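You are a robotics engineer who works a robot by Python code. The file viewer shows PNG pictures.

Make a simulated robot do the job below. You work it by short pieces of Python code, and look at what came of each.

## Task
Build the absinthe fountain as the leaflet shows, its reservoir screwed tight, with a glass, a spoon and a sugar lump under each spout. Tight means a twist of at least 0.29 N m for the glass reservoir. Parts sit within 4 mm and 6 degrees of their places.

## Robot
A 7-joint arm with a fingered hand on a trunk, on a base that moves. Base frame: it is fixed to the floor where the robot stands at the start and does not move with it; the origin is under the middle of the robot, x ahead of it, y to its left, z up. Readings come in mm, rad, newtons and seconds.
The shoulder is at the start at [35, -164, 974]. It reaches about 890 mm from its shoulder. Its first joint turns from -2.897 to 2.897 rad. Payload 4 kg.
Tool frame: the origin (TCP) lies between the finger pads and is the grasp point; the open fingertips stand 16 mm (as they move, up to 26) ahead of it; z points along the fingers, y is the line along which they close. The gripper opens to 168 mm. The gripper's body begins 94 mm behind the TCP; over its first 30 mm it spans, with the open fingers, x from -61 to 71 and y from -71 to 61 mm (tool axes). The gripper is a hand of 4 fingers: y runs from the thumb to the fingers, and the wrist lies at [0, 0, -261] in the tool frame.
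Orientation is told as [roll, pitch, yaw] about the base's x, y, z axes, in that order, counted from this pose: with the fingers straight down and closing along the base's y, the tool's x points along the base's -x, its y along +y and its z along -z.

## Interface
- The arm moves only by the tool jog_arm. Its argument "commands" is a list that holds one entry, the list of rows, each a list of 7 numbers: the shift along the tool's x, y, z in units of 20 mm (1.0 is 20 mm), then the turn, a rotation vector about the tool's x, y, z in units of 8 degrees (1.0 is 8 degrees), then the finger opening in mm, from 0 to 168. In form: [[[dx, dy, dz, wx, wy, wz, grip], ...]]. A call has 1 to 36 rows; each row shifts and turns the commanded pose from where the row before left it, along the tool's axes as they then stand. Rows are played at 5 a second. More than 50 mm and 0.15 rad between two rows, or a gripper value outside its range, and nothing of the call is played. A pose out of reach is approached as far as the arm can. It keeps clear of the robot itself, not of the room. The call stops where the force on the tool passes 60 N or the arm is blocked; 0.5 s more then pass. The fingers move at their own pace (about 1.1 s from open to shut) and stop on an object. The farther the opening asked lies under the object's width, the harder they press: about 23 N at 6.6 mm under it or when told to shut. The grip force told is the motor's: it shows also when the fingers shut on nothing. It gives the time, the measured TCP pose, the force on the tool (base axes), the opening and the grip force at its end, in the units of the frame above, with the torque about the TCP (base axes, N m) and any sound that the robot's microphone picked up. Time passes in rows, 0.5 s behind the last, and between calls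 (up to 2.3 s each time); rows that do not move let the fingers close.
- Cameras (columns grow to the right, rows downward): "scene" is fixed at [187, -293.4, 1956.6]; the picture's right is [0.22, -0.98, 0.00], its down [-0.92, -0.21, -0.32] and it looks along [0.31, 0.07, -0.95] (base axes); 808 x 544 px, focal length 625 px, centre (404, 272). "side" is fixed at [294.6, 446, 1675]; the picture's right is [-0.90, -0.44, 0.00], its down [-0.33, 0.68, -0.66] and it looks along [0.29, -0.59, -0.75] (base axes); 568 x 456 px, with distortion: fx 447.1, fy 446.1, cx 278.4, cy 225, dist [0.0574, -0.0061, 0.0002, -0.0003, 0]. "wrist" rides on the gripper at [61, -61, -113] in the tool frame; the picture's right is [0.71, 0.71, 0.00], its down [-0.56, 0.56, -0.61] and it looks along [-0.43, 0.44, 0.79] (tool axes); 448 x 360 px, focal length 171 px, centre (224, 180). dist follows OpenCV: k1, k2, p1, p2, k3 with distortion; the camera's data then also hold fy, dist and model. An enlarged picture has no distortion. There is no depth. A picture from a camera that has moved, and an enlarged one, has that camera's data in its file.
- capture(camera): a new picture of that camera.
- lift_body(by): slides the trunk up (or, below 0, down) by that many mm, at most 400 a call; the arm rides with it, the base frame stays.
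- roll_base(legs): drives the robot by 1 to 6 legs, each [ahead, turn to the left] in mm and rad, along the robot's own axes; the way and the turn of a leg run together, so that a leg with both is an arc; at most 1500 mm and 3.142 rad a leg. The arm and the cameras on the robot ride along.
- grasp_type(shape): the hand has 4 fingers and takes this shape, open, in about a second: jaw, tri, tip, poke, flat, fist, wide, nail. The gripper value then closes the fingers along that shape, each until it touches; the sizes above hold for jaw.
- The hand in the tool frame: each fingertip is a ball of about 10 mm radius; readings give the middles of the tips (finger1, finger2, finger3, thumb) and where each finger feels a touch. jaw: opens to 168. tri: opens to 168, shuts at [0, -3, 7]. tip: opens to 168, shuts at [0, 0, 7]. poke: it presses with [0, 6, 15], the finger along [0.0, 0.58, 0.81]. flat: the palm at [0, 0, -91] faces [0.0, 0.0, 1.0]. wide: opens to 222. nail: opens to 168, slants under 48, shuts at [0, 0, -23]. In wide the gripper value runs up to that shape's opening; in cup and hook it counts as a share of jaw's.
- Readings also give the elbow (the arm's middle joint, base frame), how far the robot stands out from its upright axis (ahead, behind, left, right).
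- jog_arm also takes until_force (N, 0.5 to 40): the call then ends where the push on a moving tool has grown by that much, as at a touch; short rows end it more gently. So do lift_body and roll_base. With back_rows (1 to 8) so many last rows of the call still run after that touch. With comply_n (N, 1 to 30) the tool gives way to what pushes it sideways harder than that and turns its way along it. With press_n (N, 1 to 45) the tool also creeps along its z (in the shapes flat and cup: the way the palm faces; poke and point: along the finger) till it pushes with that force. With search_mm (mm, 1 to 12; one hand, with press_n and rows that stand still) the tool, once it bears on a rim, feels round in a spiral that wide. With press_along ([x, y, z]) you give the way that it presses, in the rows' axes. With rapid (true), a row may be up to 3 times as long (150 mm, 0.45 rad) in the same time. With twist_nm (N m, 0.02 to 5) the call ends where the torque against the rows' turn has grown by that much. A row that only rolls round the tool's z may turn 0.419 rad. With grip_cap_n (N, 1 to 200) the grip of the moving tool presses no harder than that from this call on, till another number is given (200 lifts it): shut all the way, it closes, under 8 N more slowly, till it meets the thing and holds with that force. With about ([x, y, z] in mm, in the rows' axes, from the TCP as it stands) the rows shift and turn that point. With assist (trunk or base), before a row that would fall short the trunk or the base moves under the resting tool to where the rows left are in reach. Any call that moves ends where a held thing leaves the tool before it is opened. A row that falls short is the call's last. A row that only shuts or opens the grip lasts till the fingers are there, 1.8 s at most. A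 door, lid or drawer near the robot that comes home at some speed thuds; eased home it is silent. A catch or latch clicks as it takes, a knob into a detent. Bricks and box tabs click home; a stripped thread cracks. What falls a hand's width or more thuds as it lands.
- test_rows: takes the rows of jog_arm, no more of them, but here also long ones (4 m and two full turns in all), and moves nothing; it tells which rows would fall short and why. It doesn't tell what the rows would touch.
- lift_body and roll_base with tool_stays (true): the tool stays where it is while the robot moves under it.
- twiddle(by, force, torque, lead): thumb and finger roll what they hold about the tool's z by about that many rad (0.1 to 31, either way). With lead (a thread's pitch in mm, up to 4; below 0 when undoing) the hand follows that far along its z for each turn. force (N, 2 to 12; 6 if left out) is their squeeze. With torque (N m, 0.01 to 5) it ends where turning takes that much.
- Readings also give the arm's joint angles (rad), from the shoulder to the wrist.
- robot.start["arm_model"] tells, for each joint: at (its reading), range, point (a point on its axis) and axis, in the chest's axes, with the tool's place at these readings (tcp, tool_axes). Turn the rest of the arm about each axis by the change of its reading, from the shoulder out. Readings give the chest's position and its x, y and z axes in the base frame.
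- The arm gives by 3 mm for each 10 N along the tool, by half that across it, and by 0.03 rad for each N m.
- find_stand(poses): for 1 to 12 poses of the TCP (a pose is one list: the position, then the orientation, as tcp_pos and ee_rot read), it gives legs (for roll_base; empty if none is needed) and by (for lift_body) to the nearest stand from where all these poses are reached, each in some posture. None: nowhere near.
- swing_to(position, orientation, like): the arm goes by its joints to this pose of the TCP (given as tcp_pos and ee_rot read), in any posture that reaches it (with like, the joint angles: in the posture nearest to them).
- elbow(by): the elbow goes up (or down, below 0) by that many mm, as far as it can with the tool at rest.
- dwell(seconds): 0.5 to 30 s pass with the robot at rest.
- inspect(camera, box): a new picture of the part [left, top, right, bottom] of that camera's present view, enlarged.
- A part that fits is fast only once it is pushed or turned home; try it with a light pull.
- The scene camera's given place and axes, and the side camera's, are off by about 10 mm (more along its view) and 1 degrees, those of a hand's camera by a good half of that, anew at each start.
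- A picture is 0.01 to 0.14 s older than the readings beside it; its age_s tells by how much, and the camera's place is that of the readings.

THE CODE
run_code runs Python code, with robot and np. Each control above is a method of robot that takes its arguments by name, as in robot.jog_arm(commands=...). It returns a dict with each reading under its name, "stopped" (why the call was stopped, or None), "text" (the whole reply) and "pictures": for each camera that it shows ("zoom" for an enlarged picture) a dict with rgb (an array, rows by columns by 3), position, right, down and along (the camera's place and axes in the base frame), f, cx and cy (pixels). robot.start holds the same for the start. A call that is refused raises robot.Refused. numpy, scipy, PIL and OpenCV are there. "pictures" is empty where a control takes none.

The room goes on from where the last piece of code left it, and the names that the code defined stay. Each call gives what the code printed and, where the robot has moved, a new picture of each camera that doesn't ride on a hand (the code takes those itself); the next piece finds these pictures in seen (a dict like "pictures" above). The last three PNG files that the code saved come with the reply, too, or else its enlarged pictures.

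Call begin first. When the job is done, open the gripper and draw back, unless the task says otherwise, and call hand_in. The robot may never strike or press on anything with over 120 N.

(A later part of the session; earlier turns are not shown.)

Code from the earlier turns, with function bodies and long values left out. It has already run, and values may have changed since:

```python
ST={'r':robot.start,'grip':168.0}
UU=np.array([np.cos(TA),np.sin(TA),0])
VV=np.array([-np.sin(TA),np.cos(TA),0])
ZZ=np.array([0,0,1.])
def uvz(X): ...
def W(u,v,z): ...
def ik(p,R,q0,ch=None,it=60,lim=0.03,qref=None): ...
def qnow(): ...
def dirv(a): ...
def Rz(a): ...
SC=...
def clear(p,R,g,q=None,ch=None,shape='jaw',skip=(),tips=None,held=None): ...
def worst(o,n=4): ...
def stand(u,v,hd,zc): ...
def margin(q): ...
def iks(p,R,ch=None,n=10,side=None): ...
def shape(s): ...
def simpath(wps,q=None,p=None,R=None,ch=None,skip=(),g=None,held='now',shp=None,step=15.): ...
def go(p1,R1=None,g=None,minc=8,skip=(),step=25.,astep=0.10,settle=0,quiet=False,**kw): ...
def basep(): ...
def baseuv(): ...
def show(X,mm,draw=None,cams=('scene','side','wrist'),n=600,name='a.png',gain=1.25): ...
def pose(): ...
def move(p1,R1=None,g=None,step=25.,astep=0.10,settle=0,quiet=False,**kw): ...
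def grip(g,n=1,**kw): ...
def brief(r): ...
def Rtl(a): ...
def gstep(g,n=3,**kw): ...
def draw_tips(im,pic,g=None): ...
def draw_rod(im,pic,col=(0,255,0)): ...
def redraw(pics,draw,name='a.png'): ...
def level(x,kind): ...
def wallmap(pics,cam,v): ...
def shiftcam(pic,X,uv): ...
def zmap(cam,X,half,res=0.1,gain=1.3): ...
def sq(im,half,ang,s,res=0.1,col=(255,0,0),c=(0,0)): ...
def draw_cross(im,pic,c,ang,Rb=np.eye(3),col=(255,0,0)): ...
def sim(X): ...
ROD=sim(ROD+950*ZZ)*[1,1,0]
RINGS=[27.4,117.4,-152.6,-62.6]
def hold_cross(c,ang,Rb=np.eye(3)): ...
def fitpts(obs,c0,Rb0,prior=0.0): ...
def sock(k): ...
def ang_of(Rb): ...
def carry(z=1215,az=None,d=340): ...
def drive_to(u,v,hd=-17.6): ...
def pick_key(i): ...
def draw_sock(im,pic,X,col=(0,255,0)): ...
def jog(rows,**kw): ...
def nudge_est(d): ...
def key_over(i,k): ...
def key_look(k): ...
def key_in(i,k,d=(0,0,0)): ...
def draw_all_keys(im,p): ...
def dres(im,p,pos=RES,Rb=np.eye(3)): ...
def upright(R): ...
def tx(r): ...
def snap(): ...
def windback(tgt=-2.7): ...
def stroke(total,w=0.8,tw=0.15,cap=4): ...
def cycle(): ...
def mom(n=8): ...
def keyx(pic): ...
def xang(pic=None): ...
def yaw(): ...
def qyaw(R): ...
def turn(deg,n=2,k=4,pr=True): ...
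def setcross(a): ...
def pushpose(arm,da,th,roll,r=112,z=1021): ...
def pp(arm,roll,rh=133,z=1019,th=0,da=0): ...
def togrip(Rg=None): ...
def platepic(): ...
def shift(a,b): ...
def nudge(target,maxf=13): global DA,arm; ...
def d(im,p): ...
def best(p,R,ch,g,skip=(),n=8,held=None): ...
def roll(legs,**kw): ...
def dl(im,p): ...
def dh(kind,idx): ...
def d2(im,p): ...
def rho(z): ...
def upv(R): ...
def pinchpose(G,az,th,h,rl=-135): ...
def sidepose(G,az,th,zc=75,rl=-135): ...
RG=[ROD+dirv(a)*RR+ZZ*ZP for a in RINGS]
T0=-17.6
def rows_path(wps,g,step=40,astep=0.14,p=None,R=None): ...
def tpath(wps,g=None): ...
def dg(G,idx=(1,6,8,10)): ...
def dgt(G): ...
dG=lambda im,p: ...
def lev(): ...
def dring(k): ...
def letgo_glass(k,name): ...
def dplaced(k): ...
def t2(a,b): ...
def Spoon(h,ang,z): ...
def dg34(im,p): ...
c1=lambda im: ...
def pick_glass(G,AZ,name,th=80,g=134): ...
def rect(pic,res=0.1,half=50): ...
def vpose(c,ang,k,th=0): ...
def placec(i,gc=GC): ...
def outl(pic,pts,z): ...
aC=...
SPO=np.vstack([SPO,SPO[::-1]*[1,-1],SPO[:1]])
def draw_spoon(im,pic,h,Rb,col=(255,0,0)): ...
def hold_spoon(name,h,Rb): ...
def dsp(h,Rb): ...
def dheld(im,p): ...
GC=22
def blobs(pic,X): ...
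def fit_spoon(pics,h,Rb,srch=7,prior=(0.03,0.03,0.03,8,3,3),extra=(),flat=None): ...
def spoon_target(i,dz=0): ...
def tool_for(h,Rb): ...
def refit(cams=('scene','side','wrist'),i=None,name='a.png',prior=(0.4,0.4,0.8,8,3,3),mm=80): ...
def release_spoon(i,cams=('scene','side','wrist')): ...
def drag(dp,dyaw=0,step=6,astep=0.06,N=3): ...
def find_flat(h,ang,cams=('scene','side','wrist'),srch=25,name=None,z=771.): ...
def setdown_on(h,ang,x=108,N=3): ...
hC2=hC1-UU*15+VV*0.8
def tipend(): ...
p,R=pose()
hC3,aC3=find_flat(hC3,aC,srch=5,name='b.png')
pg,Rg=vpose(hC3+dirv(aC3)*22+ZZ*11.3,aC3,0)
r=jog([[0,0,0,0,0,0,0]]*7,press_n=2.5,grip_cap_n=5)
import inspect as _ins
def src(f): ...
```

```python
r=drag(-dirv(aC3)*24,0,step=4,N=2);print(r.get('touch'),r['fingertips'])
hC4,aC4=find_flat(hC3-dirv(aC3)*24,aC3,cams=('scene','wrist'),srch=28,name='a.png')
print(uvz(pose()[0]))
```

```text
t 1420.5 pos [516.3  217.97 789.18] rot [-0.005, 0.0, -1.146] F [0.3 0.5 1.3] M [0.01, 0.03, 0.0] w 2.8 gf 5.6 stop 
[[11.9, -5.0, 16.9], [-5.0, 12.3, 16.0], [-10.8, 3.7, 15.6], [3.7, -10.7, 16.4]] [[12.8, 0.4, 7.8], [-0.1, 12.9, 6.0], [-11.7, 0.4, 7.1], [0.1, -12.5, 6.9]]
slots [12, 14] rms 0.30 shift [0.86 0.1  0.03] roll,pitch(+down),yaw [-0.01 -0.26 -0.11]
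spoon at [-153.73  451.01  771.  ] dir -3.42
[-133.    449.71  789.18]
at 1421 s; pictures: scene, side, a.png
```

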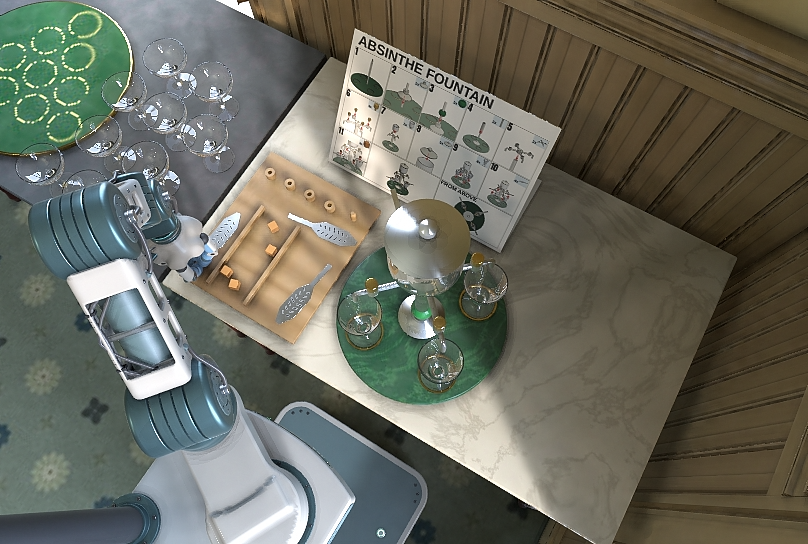

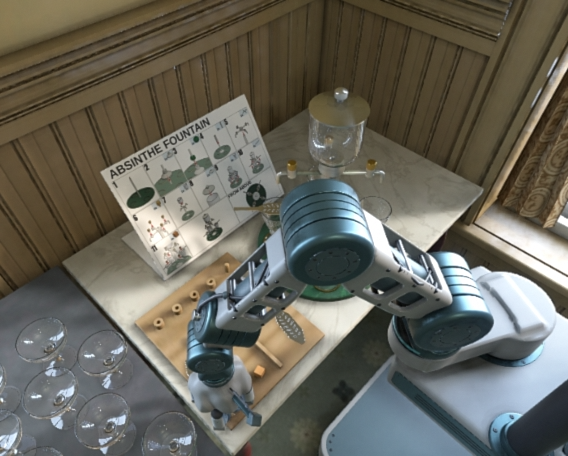

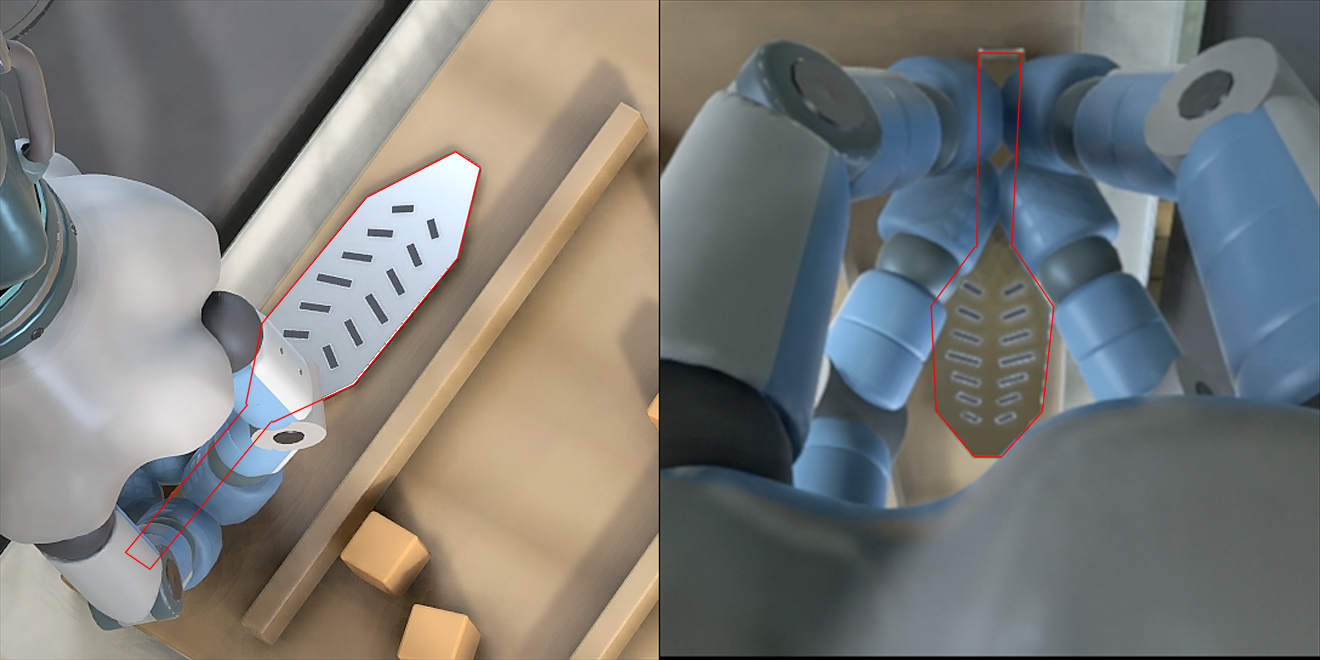

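```python
r=drag(-UU*22,0,step=4,N=2);print(r.get('touch'))
grip(20,3);p,R=pose();move(p+ZZ*25,R,20,step=8,quiet=True)
hC5,aC5=find_flat(hC4-UU*22,aC4,cams=('scene','wrist'),srch=12,name=None)
SC['spC']=Spoon(hC5,aC5,770)
p,R=pose();go(W(-130,400,960),R,20)
shape('nail');print(ST['r']['fingertips'],ST['r']['grip_width'])
for g in (60,47,40,30,20,10,0):
    r=grip(g,3);print(g,r['grip_width'],r['fingertips'],r['grip_force'])
r=grip(44,3)
ps=show(pose()[0]+ZZ*30,170,draw_tips,n=660)
```

```text
t 1422.1 pos [495.52 224.47 789.08] rot [-0.004, 0.0, -1.148] F [ 1.1 -0.9  3.2] M [0.03, 0.01, 0.01] w 2.8 gf 5.4 stop 
[[12.1, -4.6, 17.2], [-4.6, 12.3, 15.9], [-10.8, 3.1, 14.6], [4.4, -10.8, 17.0]]
slots [11, 13] rms 0.21 shift [ 0.23 -0.17  0.06] roll,pitch(+down),yaw [-0.01 -0.24  0.05]
spoon at [-175.46  450.91  771.  ] dir -3.37
t 1427.9 pos [503.91 169.48 959.08] rot [0.0, 0.002, -1.147] F [-0.8  0.2 -0.2] M [0.02, -0.01, 0.03] w 19.8 gf 0.0 stop 
    q [-1.03, 0.2, 0.09, 2.14, -0.0, 0.92, 0.08] clear [(22.8, 'cp1', 'knuckle1'), (31.1, 'coupes', 'knuckle0'), (33.4, 'rail1', 'tip2')]
[[120.7, -0.4, -10.2], [-0.4, 92.2, 6.8], [-120.8, -0.3, -9.8], [0.4, -91.7, 8.4]] 167.8
60 60.0 [[124.0, -0.3, -12.8], [0.4, 39.3, -7.9], [-124.5, -0.1, -13.0], [0.0, -38.5, -8.0]] 0.0
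47 47.5 [[120.8, -0.4, -9.2], [0.8, 32.9, -24.6], [-121.1, -0.5, -10.9], [0.3, -32.5, -21.4]] 0.0
40 39.3 [[123.9, -0.1, -13.2], [-0.1, 28.9, -22.6], [-124.4, 0.4, -13.2], [-0.3, -28.4, -23.2]] 0.0
30 30.5 [[123.4, -0.2, -12.7], [0.1, 24.6, -23.4], [-124.0, 0.1, -12.5], [-0.4, -24.1, -23.3]] 0.0
20 20.4 [[123.4, -0.2, -12.7], [-0.2, 19.4, -24.5], [-124.3, 0.0, -11.8], [-0.1, -19.2, -23.4]] 0.1
10 9.8 [[122.3, -0.2, -11.2], [0.4, 14.4, -24.3], [-122.0, 0.0, -11.4], [0.0, -14.2, -24.6]] 0.1
0 0.0 [[110.3, -0.2, -3.4], [0.2, 7.1, -23.6], [-112.2, 0.7, -3.0], [-0.1, -6.5, -24.1]] 5.2
Traceback (most recent call last):
  File "code32", line 13, in show
    pics=[fitsize(look(c,X,mm=mm),n,gain) for c in cams];ims=[]
                  ~~~~^^^^^^^^^^^
  File "code15", line 12, in look
    p=fix(zoom(cam,[round(u-hw),round(v-hh),round(u+hw),round(v+hh)]),cam)
          ~~~~^^^^^^^^^^^^^^^^^^^^^^^^^^^^^^^^^^^^^^^^^^^^^^^^^^^^^^^
  File "code37", line 43, in zoom
    p=_zoom0(cam,box,name)
  File "code2", line 4, in zoom
    r=robot.inspect(camera=cam,box=[int(b) for b in box])
Refused: -126 is not a number from 0 to 448
at 1442 s; pictures: scene, side, 2034_zoom.png, 2047_zoom.png, 2048_zoom.png
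```

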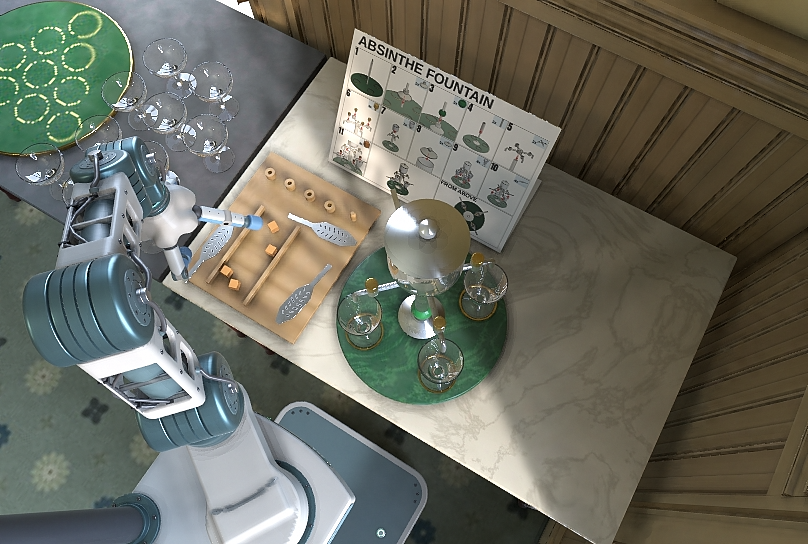

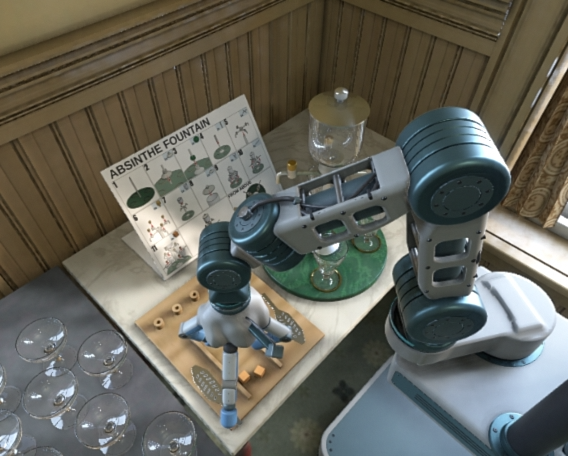

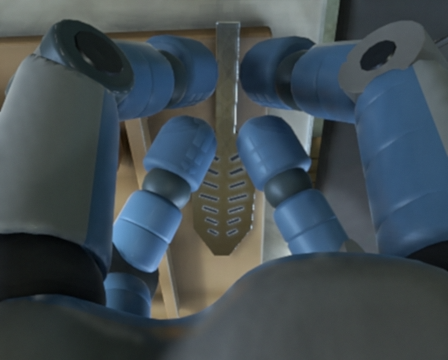

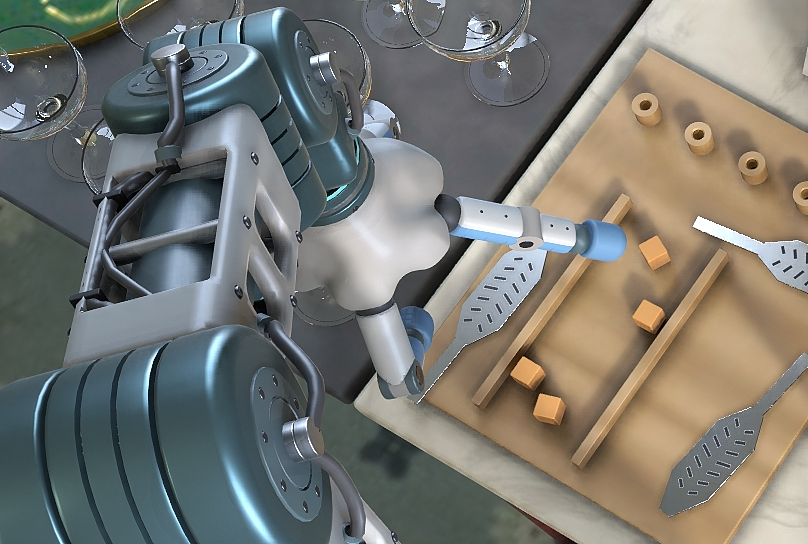

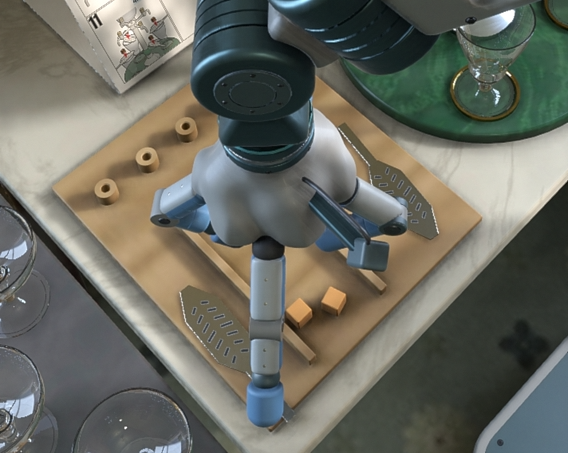

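```python
p,R=pose()
ps=show(p+ZZ*30,90,draw_tips,n=660)
print(ST['r']['text'])
print(uvz(ROD),[ (k,uvz(RG[k])) for k in range(4)])
import types
print([c.cell_contents for c in SC['plate'].__closure__][:4])
```

```text
time_s: 1441.6
tcp_pos: [503.6, 169.8, 957.7]
ee_rot: [0.0, 0.002, -1.147]
force: [0.5, -0.1, -0.5]
mean force: [0.04, 0.04, 0.0]
moment: [-0.01, -0.01, -0.03]
grip_width: 43.6
grip_force: 0.1
shape: nail
fingertips: [[124.6, 0.2, -11.6], [-0.1, 31.1, -23.3], [-123.5, 0.6, -12.8], [0.4, -31.6, -23.7]]
joint angles: [-1.031, 0.197, 0.086, 2.138, -0.002, 0.918, 0.084]
elbow: [285.8, 46.8, 1366.5]
joints allow a turn about the tool's z of: [3.142, -3.316]
trunk travel left (down, up): [-591.0, -1.0]
robot x, y, heading: [51.6, -70.2, -0.328]
stands out: [452.0, 256.0, 478.0, 267.0]
chest position: [51.7, -69.0, 1107.3]
chest axes: [[0.9468, -0.322, 0.0], [0.322, 0.9468, -0.0002], [0.0001, 0.0002, 1.0]]
[0. 0. 0.] [(0, array([ 81.46,  81.46, 776.  ])), (1, array([-81.46,  81.46, 776.  ])), (2, array([-81.46, -81.46, 776.  ])), (3, array([ 81.46, -81.46, 776.  ]))]
['plate', array([ 507.1 , -250.9 ,  760.16])]
at 1442 s; pictures: a.png
```

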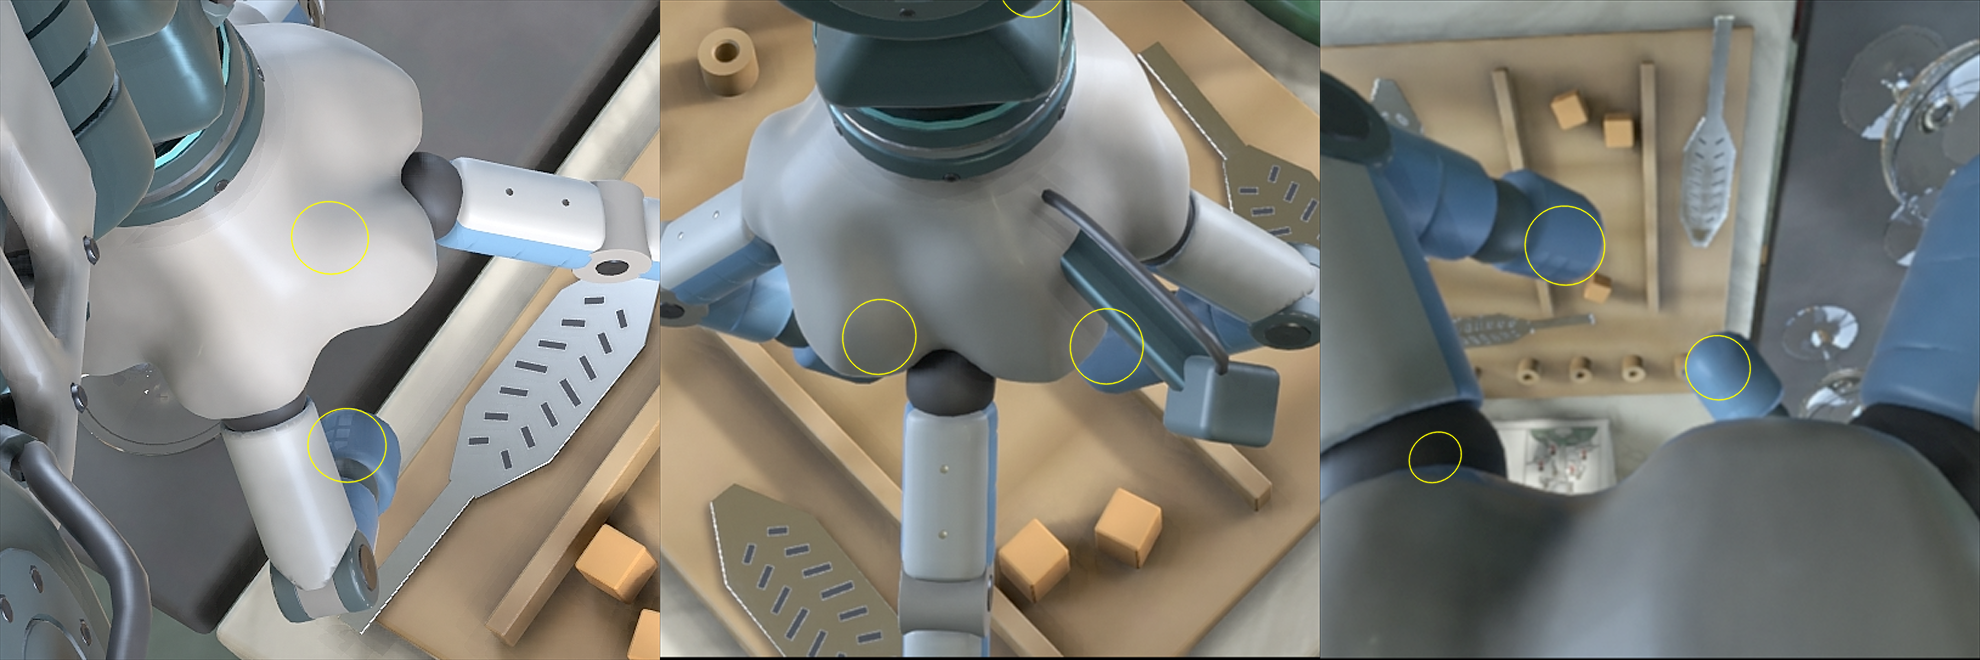

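```python
shape('jaw');grip(52,4)
def over(h,ang,x,k=0,dz=0): return vpose(np.r_[h[:2],771]+dirv(ang)*x+ZZ*(11.6+dz),ang,k)
pc,Rc=over(hC5,aC5,104.5)
print(uvz(pc),worst(clear(pc,Rc,52,skip=('tray','spC')),4))
go(pc+ZZ*60,Rc,52,quiet=True);go(pc+ZZ*12,Rc,52,minc=2,skip=('tray','spC'),step=12)
hC5,aC5=find_flat(hC5,aC5,cams=('scene','wrist'),srch=6,name=None)
ps=show(pc-ZZ*10,70,dsp(hC5,Rz(aC5)),n=660)
```

```text
[-71.14 444.76 789.4 ] [(-0.1, 'rail1', 'tip2'), (11.9, 'table', 'tip0'), (14.6, 'cu2', 'tip3'), (14.7, 'cp1', 'knuckle0')]
t 1448.4 pos [574.26 194.5  801.59] rot [-0.001, 0.001, -1.156] F [0.4 0.8 0.2] M [-0.01, 0.01, 0.05] w 52.2 gf 0.1 stop 
    q [-0.98, 0.15, 0.7, 1.88, -0.0, 0.57, 0.09] clear [(5.9, 'rail1', 'tip2'), (9.6, 'cp1', 'knuckle0'), (20.3, 'cu2', 'tip3')]
slots [8, 14] rms 0.35 shift [-0.63 -1.2   0.05] roll,pitch(+down),yaw [-0.01 -0.26  0.66]
spoon at [-175.71  449.32  771.  ] dir -2.71
at 1448 s; pictures: scene, side, a.png
```

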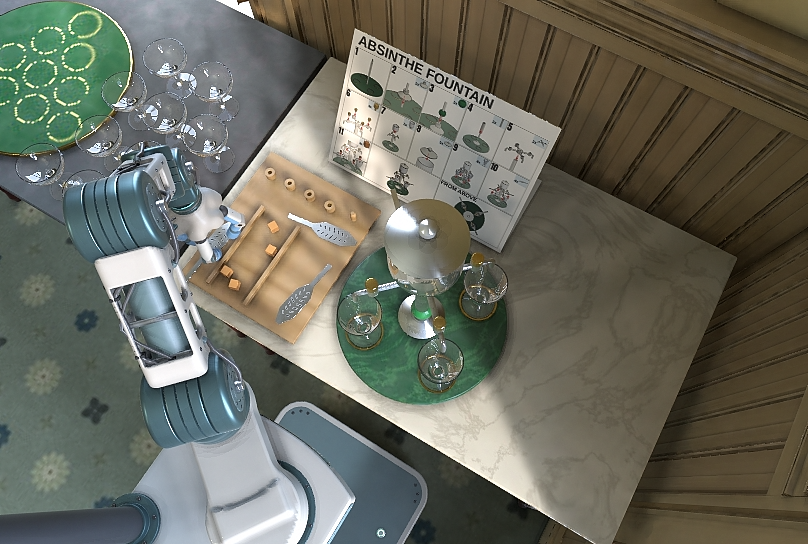

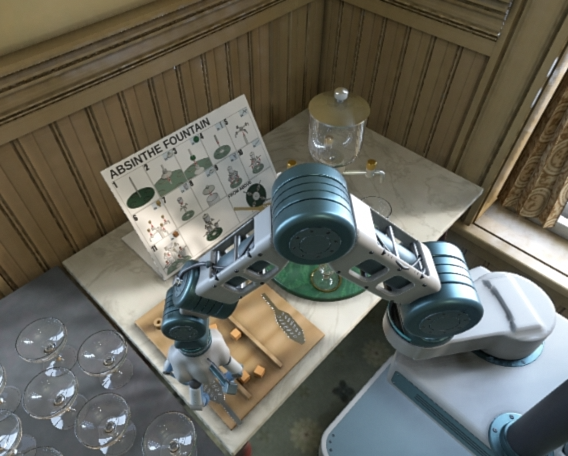

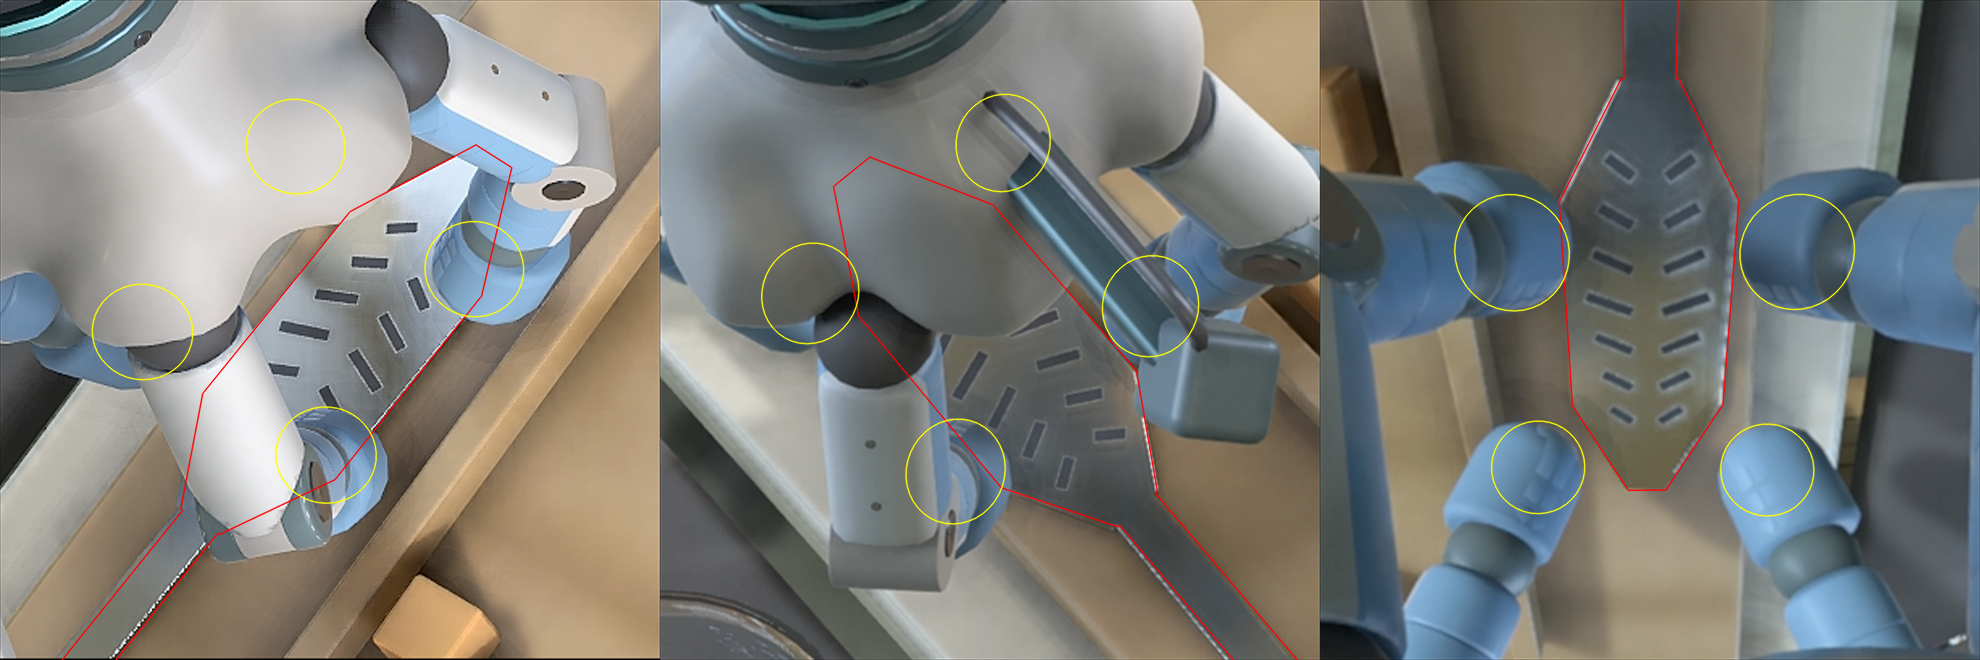

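```python
pc,Rc=over(hC5,aC5,104.5);pc=pc+VV*0.8
r=move(pc+ZZ*1.0,Rc,52,step=3,until_force=4);print(r.get('touch'))
r=jog([[0,0,0,0,0,0,52]]*5,press_n=3);brief(r);print(r.get('touch'))
r=gstep(46,3);r=gstep(42,3);r=gstep(38,3);brief(r)
```

```text
t 1449.6 pos [573.76 194.89 790.34] rot [-0.003, 0.001, -1.146] F [-1.4 -0.5 -0.4] M [0.02, -0.01, -0.01] w 52.2 gf 0.0 stop 
None
t 1451.7 pos [573.87 194.94 789.7 ] rot [0.0, 0.0, -1.138] F [-0.7 -1.1  2.6] M [0.01, -0.01, -0.02] w 53.1 gf 0.0 stop 
[[36.2, -4.9, 17.5], [-4.1, 36.4, 18.0], [-36.8, 0.3, 17.9], [0.7, -37.6, 16.9]]
46 w 48.3 gf 4.8 F [1.0, 0.1, 3.3] tips [[28.3, -0.5, 4.6], [0.5, 29.4, 5.1], [-31.1, 0.5, 4.9], [0.4, -32.2, 5.7]] touch [None, [0.7, 29.4, 16.4], [-30.8, 0.7, 16.0], [-0.5, -33.5, 15.8]]
42 w 46.3 gf 4.7 F [1.0, -0.8, 2.3] tips [[28.3, -0.5, 4.6], [0.5, 29.4, 5.1], [-28.6, -0.1, 5.2], [-0.2, -31.0, 5.6]] touch [[30.0, -5.8, 16.1], [-5.0, 29.2, 15.7], [-29.8, 5.1, 15.6], [2.4, -32.1, 16.9]]
38 w 46.3 gf 5.2 F [0.8, -0.6, 3.3] tips [[28.3, -0.5, 4.6], [0.5, 29.4, 5.1], [-28.6, -0.1, 5.2], [-0.2, -31.0, 5.6]] touch [[30.4, -6.2, 15.5], [-4.9, 30.0, 16.2], [-30.6, 6.2, 15.6], [3.1, -32.0, 17.4]]
t 1455.6 pos [573.31 196.15 786.75] rot [-0.003, 0.002, -1.139] F [ 0.8 -0.6  3.3] M [-0.05, 0.06, 0.02] w 46.3 gf 5.2 stop
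at 1456 s; pictures: scene, side
```

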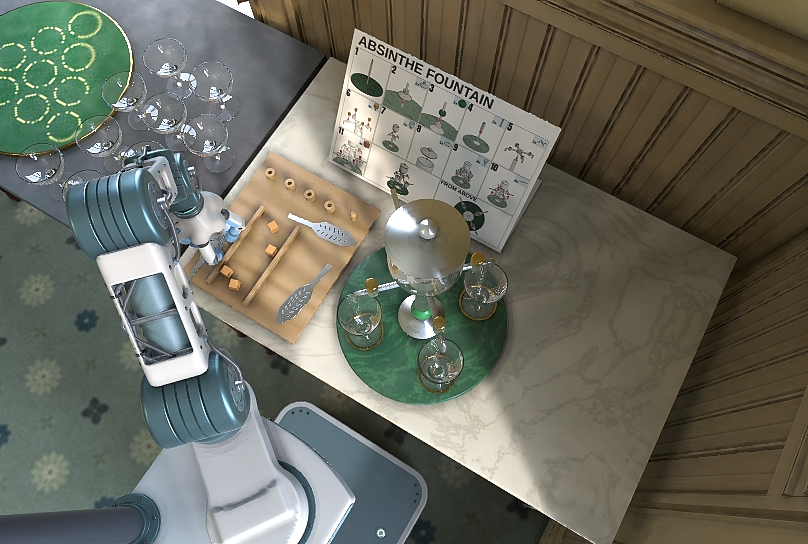

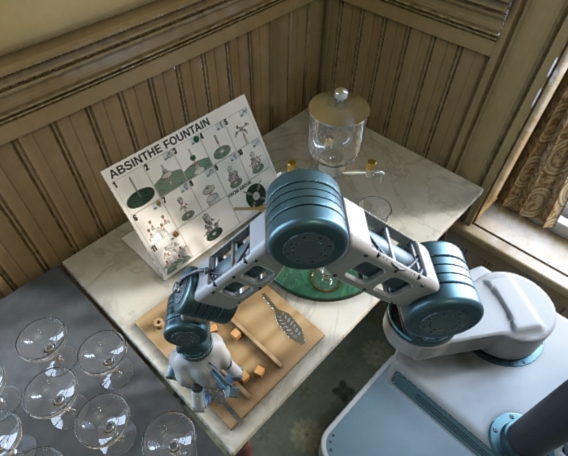

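```python
r=drag(-UU*30,0,step=4,N=2);print(r.get('touch'))
hC6,aC6=find_flat(hC5-UU*30,aC5,cams=('scene','wrist'),srch=32,name='a.png')
print(uvz(pose()[0]))
```

```text
t 1457.7 pos [544.44 204.76 786.77] rot [-0.001, 0.002, -1.139] F [ 0.  -0.1 -0.1] M [-0.02, 0.0, -0.01] w 46.3 gf 5.0 stop 
[[30.0, -6.2, 16.4], [-6.5, 29.8, 15.5], [-30.7, 5.3, 16.5], [4.0, -32.0, 17.3]]
slots [7, 14] rms 0.39 shift [-2.31 -0.71  0.  ] roll,pitch(+down),yaw [-0.03  0.04  1.67]
spoon at [-207.72  447.3   771.  ] dir -1.04
[-102.19  445.62  786.77]
at 1458 s; pictures: scene, side, a.png
```

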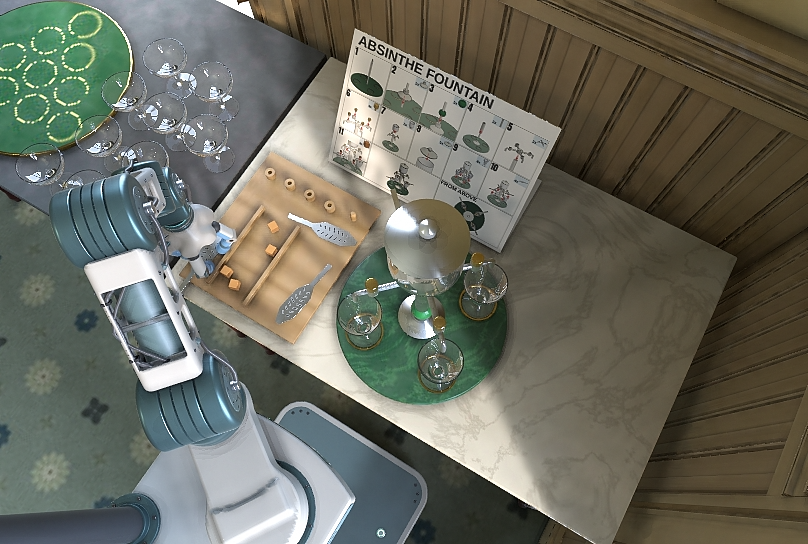

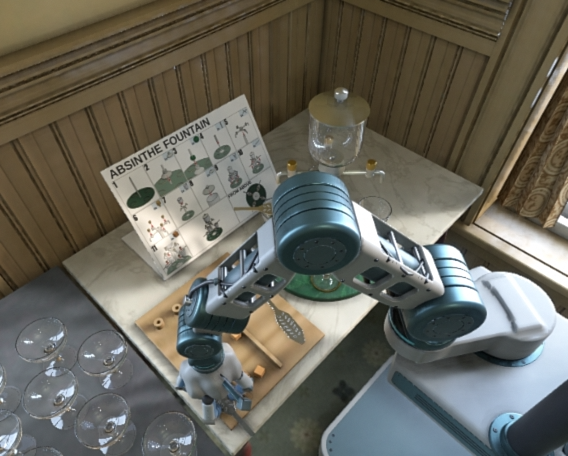

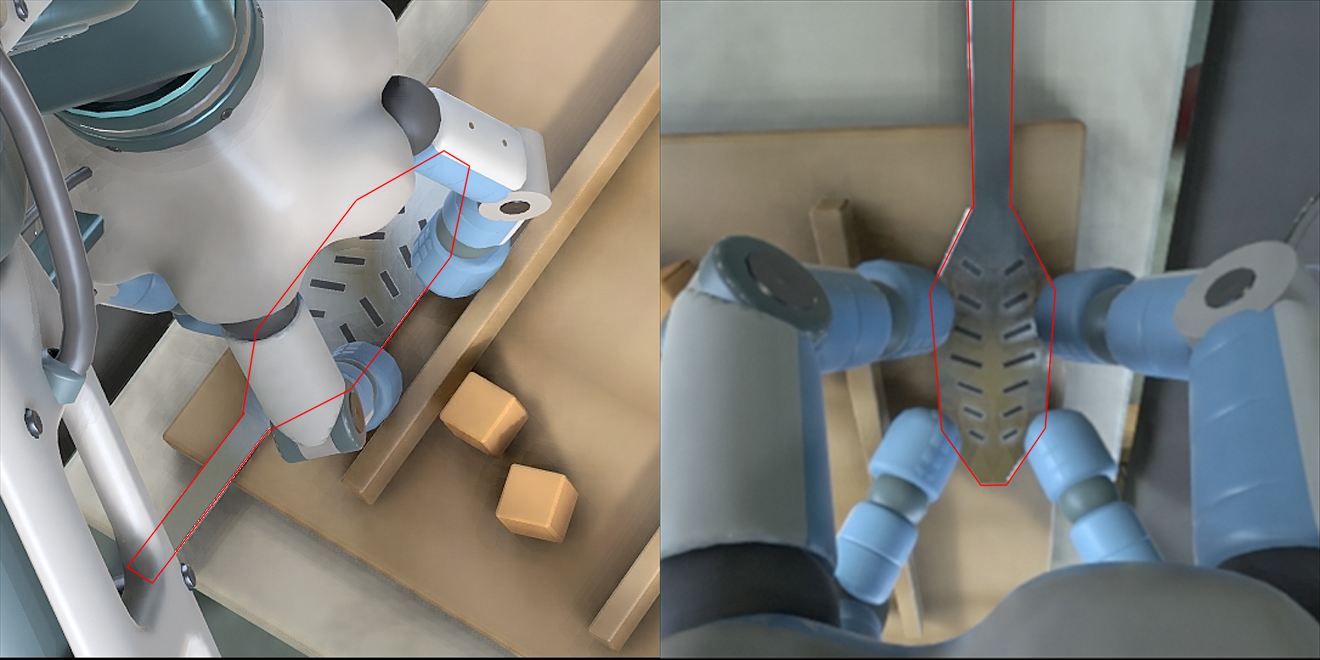

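```python
r=drag(-UU*27,0,step=4,N=2);print(r.get('touch'))
def letgo(g=52,up=30):
    p,R=pose();move(p+ZZ*2.5,R,g,step=3,settle=2,quiet=True);move(p+ZZ*up,R,g,step=8,quiet=True)
letgo()
hC7,aC7=find_flat(hC6-UU*27,aC6,cams=('scene','wrist'),srch=8,name='a.png')
SC['spC']=Spoon(hC7,aC7,770)
print(qnow())
ch=None
for i in (3,2,1):
    for k in range(4):
        pT,RT=vpose(placec(i),RINGS[i]+180,k)
        o=[]
        for q in iks(pT,RT,None,8):
            w=worst(clear(pT,RT,28,q,None),2)
            o.append((round(margin(q),2),q.round(2).tolist(),w))
        o.sort(key=lambda x:-x[0])
        print(i,k,o[:1])
```

```text
t 1459.6 pos [518.81 212.91 786.99] rot [-0.001, 0.002, -1.139] F [1.  0.2 2.7] M [-0.02, 0.08, 0.0] w 46.3 gf 5.2 stop 
[[29.4, -6.5, 15.7], [-4.9, 30.4, 15.9], [-29.5, 5.0, 15.3], [3.2, -31.4, 17.1]]
slots [8, 14] rms 0.25 shift [-0.46 -0.15  0.09] roll,pitch(+down),yaw [ 0.   -0.67  0.26]
spoon at [-235.12  446.92  771.  ] dir -0.78
[-1.04  0.12  0.57  2.06  0.    0.52  0.16]
3 0 [(0.82, [-0.59, 1.12, 0.87, 1.09, -0.0, 1.18, 2.59], [(-17.6, 'lid', 'fore'), (-11.8, 'res', 'fore')])]
3 1 [(1.0, [0.54, -0.36, 0.6, 1.56, -0.0, 0.98, -1.77], [(13.2, 'gR', 'tip1'), (28.7, 'lid', 'fore')])]
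3 2 [(1.02, [0.61, -0.46, 0.61, 1.54, -0.0, 0.99, -0.17], [(-15.3, 'key3', 'cam'), (-10.0, 'cross', 'cam')])]
3 3 [(0.99, [0.04, 0.32, 0.59, 1.57, -0.0, 0.98, 1.19], [(13.2, 'gR', 'tip3'), (16.6, 'lid', 'fore')])]
2 0 [(0.51, [1.87, -1.85, 0.3, 2.04, -0.0, 0.8, -1.62], [(13.2, 'gN', 'tip2'), (29.6, 'cross', 'palm')])]
2 1 [(0.47, [1.79, -1.78, 0.26, 2.09, -0.0, 0.79, -0.04], [(13.2, 'gN', 'tip0'), (29.6, 'cross', 'palm')])]
2 2 [(0.5, [-0.79, 1.8, 0.28, 2.07, -0.0, 0.79, 0.54], [(-15.3, 'key2', 'cam'), (-10.0, 'cross', 'cam')])]
2 3 [(0.3, [-1.09, 2.05, 0.42, 1.85, -0.0, 0.87, 2.16], [(13.2, 'gN', 'tip2'), (29.6, 'cross', 'palm')])]
1 0 [(0.29, [0.82, -1.74, 0.13, 2.27, -0.0, 0.74, 0.9], [(13.2, 'gL', 'tip2'), (29.6, 'cross', 'palm')])]
1 1 [(0.37, [-1.83, 1.98, 0.28, 2.07, -0.0, 0.79, 1.4], [(13.2, 'gL', 'tip1'), (29.6, 'cross', 'palm')])]
1 2 [(0.36, [-1.85, 1.99, 0.28, 2.06, -0.0, 0.8, 2.97], [(-15.3, 'key1', 'cam'), (-10.0, 'cross', 'cam')])]
1 3 [(0.35, [1.14, -2.01, 0.29, 2.05, -0.0, 0.8, -0.72], [(13.2, 'gL', 'tip3'), (29.6, 'cross', 'palm')])]
at 1462 s; pictures: scene, side, a.png
```

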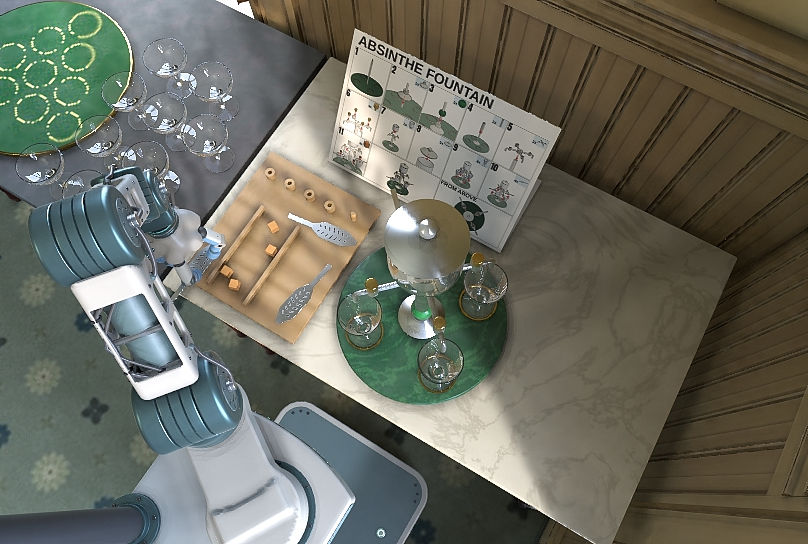

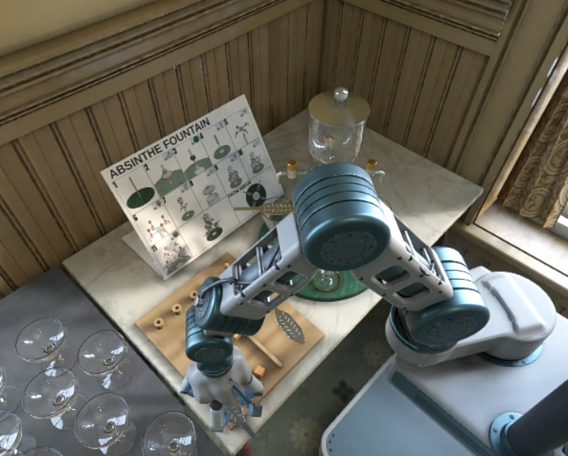

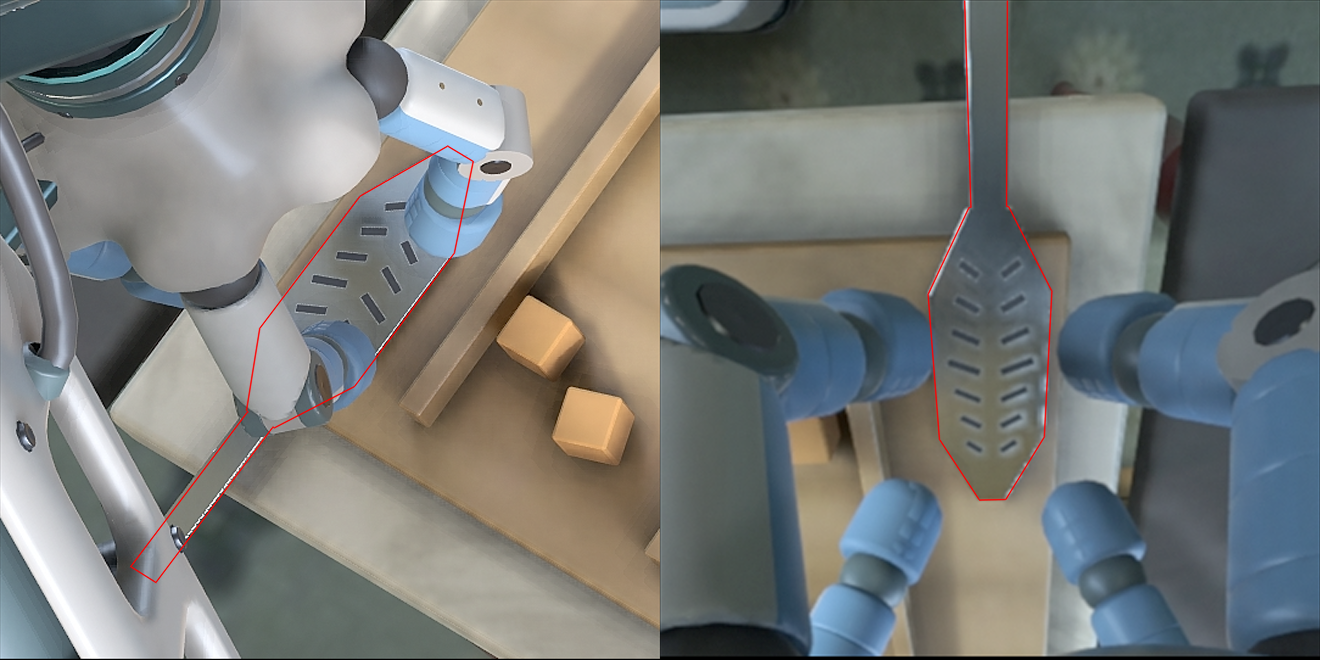

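```python
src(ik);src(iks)
def spoon_pts(k):
    p,R=vpose([0,0,0],0,k);h=np.array([-GC,0,0.])
    P=np.array([(x_,s*np.interp(x_,SPO[:6,0],SPO[:6,1]),0) for x_ in np.arange(0,157,6.) for s in(-1,0,1)]+[(156.6,0,0)])
    return ((h+P-p)@R,np.ones(len(P)))
def arc_wps(i,k,h,ang,rad=255,z=945):
    g0=np.r_[h[:2],771]+dirv(ang)*GC
    wps=[vpose(g0+ZZ*40,ang,k),vpose(np.r_[g0[:2],z]-VV*60,ang,k)]
    a0=150;a1={3:315,2:225,1:135}[i]
    for a in np.linspace(a0,a1,int(abs(a1-a0)/20)+2):
        wps.append(vpose(W(rad*np.cos(np.radians(a)),rad*np.sin(np.radians(a)),z),a+180+T0,k))
    wps.append(vpose(placec(i)+ZZ*25,RINGS[i]+180,k))
    return wps
for (u_,v_,hd) in [(-488.5,34.5,-18.8),(-500,-60,-17.6),(-560,-80,-17.6)]:
  ch=stand(u_,v_,hd,1107)
  for k in (0,1,3):
    p0,R0_=vpose(np.r_[hC7[:2],771]+dirv(aC7)*GC,aC7,k)
    q0=qnow().copy();q0[6]+={0:0,1:1.57,3:-1.57}[k]
    q0,e0=ik(p0,R0_,q0,ch,it=200)
    q,e,mn=simpath(arc_wps(3,k,hC7,aC7),q0,p0,R0_,ch,skip=('spC','tray','table'),g=5,held=spoon_pts(k))
    print((u_,v_),k,q0.round(2),round(e0,2),'->',q.round(2),round(e,1),worst(mn,3))
```

```text
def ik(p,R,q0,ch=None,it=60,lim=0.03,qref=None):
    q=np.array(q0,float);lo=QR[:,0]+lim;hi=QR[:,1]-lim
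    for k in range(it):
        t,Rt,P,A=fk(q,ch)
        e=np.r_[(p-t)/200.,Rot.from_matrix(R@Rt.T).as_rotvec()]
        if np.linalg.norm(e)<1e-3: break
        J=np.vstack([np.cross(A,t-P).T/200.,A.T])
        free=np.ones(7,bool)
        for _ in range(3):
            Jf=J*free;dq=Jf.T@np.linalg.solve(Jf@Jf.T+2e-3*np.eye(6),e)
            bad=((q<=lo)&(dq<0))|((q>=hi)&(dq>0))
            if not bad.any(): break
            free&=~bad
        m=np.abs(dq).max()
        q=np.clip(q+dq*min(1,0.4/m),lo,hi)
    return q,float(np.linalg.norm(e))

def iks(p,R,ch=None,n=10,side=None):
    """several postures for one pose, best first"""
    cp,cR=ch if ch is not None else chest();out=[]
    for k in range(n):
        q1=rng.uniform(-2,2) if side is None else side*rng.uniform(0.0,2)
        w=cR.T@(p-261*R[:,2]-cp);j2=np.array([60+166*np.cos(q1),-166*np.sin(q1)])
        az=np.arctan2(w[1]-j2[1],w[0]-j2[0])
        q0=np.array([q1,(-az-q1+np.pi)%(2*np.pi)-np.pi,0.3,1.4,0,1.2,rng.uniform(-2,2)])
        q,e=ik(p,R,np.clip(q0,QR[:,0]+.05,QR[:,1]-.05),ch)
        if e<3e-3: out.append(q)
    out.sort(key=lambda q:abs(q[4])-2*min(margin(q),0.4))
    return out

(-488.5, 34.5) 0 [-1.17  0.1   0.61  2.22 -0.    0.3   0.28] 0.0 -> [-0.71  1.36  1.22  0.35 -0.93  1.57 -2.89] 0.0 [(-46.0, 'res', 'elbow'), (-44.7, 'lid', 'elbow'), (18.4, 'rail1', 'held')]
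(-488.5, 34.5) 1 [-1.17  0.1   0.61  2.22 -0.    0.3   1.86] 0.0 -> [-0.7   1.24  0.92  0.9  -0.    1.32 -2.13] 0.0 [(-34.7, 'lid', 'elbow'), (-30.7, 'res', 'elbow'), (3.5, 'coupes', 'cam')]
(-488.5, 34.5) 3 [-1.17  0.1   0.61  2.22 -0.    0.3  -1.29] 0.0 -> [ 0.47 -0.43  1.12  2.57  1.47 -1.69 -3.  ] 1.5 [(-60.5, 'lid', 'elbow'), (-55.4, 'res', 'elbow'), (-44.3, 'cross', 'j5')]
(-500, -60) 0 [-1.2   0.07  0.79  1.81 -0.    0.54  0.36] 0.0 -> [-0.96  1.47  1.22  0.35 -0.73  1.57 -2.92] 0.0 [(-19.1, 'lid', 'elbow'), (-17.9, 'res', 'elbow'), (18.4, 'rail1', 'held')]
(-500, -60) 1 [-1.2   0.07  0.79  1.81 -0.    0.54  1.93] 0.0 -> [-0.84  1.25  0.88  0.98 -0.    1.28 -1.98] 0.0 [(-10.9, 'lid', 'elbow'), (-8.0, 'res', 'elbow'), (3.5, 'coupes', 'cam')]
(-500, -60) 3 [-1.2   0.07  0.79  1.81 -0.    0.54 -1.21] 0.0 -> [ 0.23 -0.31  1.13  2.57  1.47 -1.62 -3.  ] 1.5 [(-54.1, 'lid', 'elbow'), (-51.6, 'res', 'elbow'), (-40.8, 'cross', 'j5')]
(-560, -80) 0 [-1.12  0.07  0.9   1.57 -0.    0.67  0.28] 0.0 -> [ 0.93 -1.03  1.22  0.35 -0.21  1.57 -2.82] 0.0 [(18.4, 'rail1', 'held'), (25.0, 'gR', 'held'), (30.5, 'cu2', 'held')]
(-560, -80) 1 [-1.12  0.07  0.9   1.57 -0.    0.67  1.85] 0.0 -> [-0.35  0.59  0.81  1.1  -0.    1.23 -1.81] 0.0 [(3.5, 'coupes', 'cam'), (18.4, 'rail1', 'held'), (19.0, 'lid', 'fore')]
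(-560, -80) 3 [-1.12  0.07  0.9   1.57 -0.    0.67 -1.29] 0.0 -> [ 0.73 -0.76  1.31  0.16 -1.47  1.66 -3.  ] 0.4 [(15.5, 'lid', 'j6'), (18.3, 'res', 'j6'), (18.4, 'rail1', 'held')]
at 1462 s; pictures: none, as the robot has not moved
```

```python
p,R=pose();go(p+ZZ*170-VV*30,R,28,minc=5,skip=('spC',),quiet=True)
go(W(-230,400,1000),R,28)
roll([(-70,0)]);roll([(0,33-17.6-basep()[1])])
u0,v0,h0=baseuv();L=(v0+112)/np.sin(np.radians(h0-T0));roll([(-L,0)])
roll([(0,-17.6-basep()[1])]);roll([(-535-baseuv()[0],0)])
print(uvz(pose()[0]),qnow().round(2))
for k in range(4): print(k,[np.round(uvz(c.cell_contents),1) if isinstance(c.cell_contents,np.ndarray) and c.cell_contents.shape==(3,) else None for c in SC['cp%d'%k].__closure__])
```

```text
t 1465.0 pos [408.97 199.92 999.59] rot [0.001, 0.0, -1.138] F [ 0.5 -0.1 -0.2] M [-0.04, 0.02, 0.0] w 27.8 gf 0.0 stop 
    q [-1.17, 0.13, -0.2, 2.28, 0.0, 1.05, 0.28] clear [(116.2, 'coupes', 'tip0'), (133.1, 'cp1', 'tip1'), (178.3, 'gL', 'link1')]
base [-558.2   38.5  -18.9] stop None
base [-558.5   37.6   15.8] stop None
base [-789.9 -111.1   16.1] stop None
base [-788.  -115.8  -17.6] stop None
base [-537.7 -112.8  -17.5] stop None
[-284.63  256.06  999.32] [-1.17  0.13 -0.2   2.29 -0.    1.05  0.28]
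0 [None, array([ 89.6, 559.4, 760. ])]
1 [None, array([-132.1,  560.5,  760. ])]
2 [None, array([197.6, 616.1, 760. ])]
3 [None, array([-23.6, 618.9, 760. ])]
at 1475 s; pictures: scene, side
```

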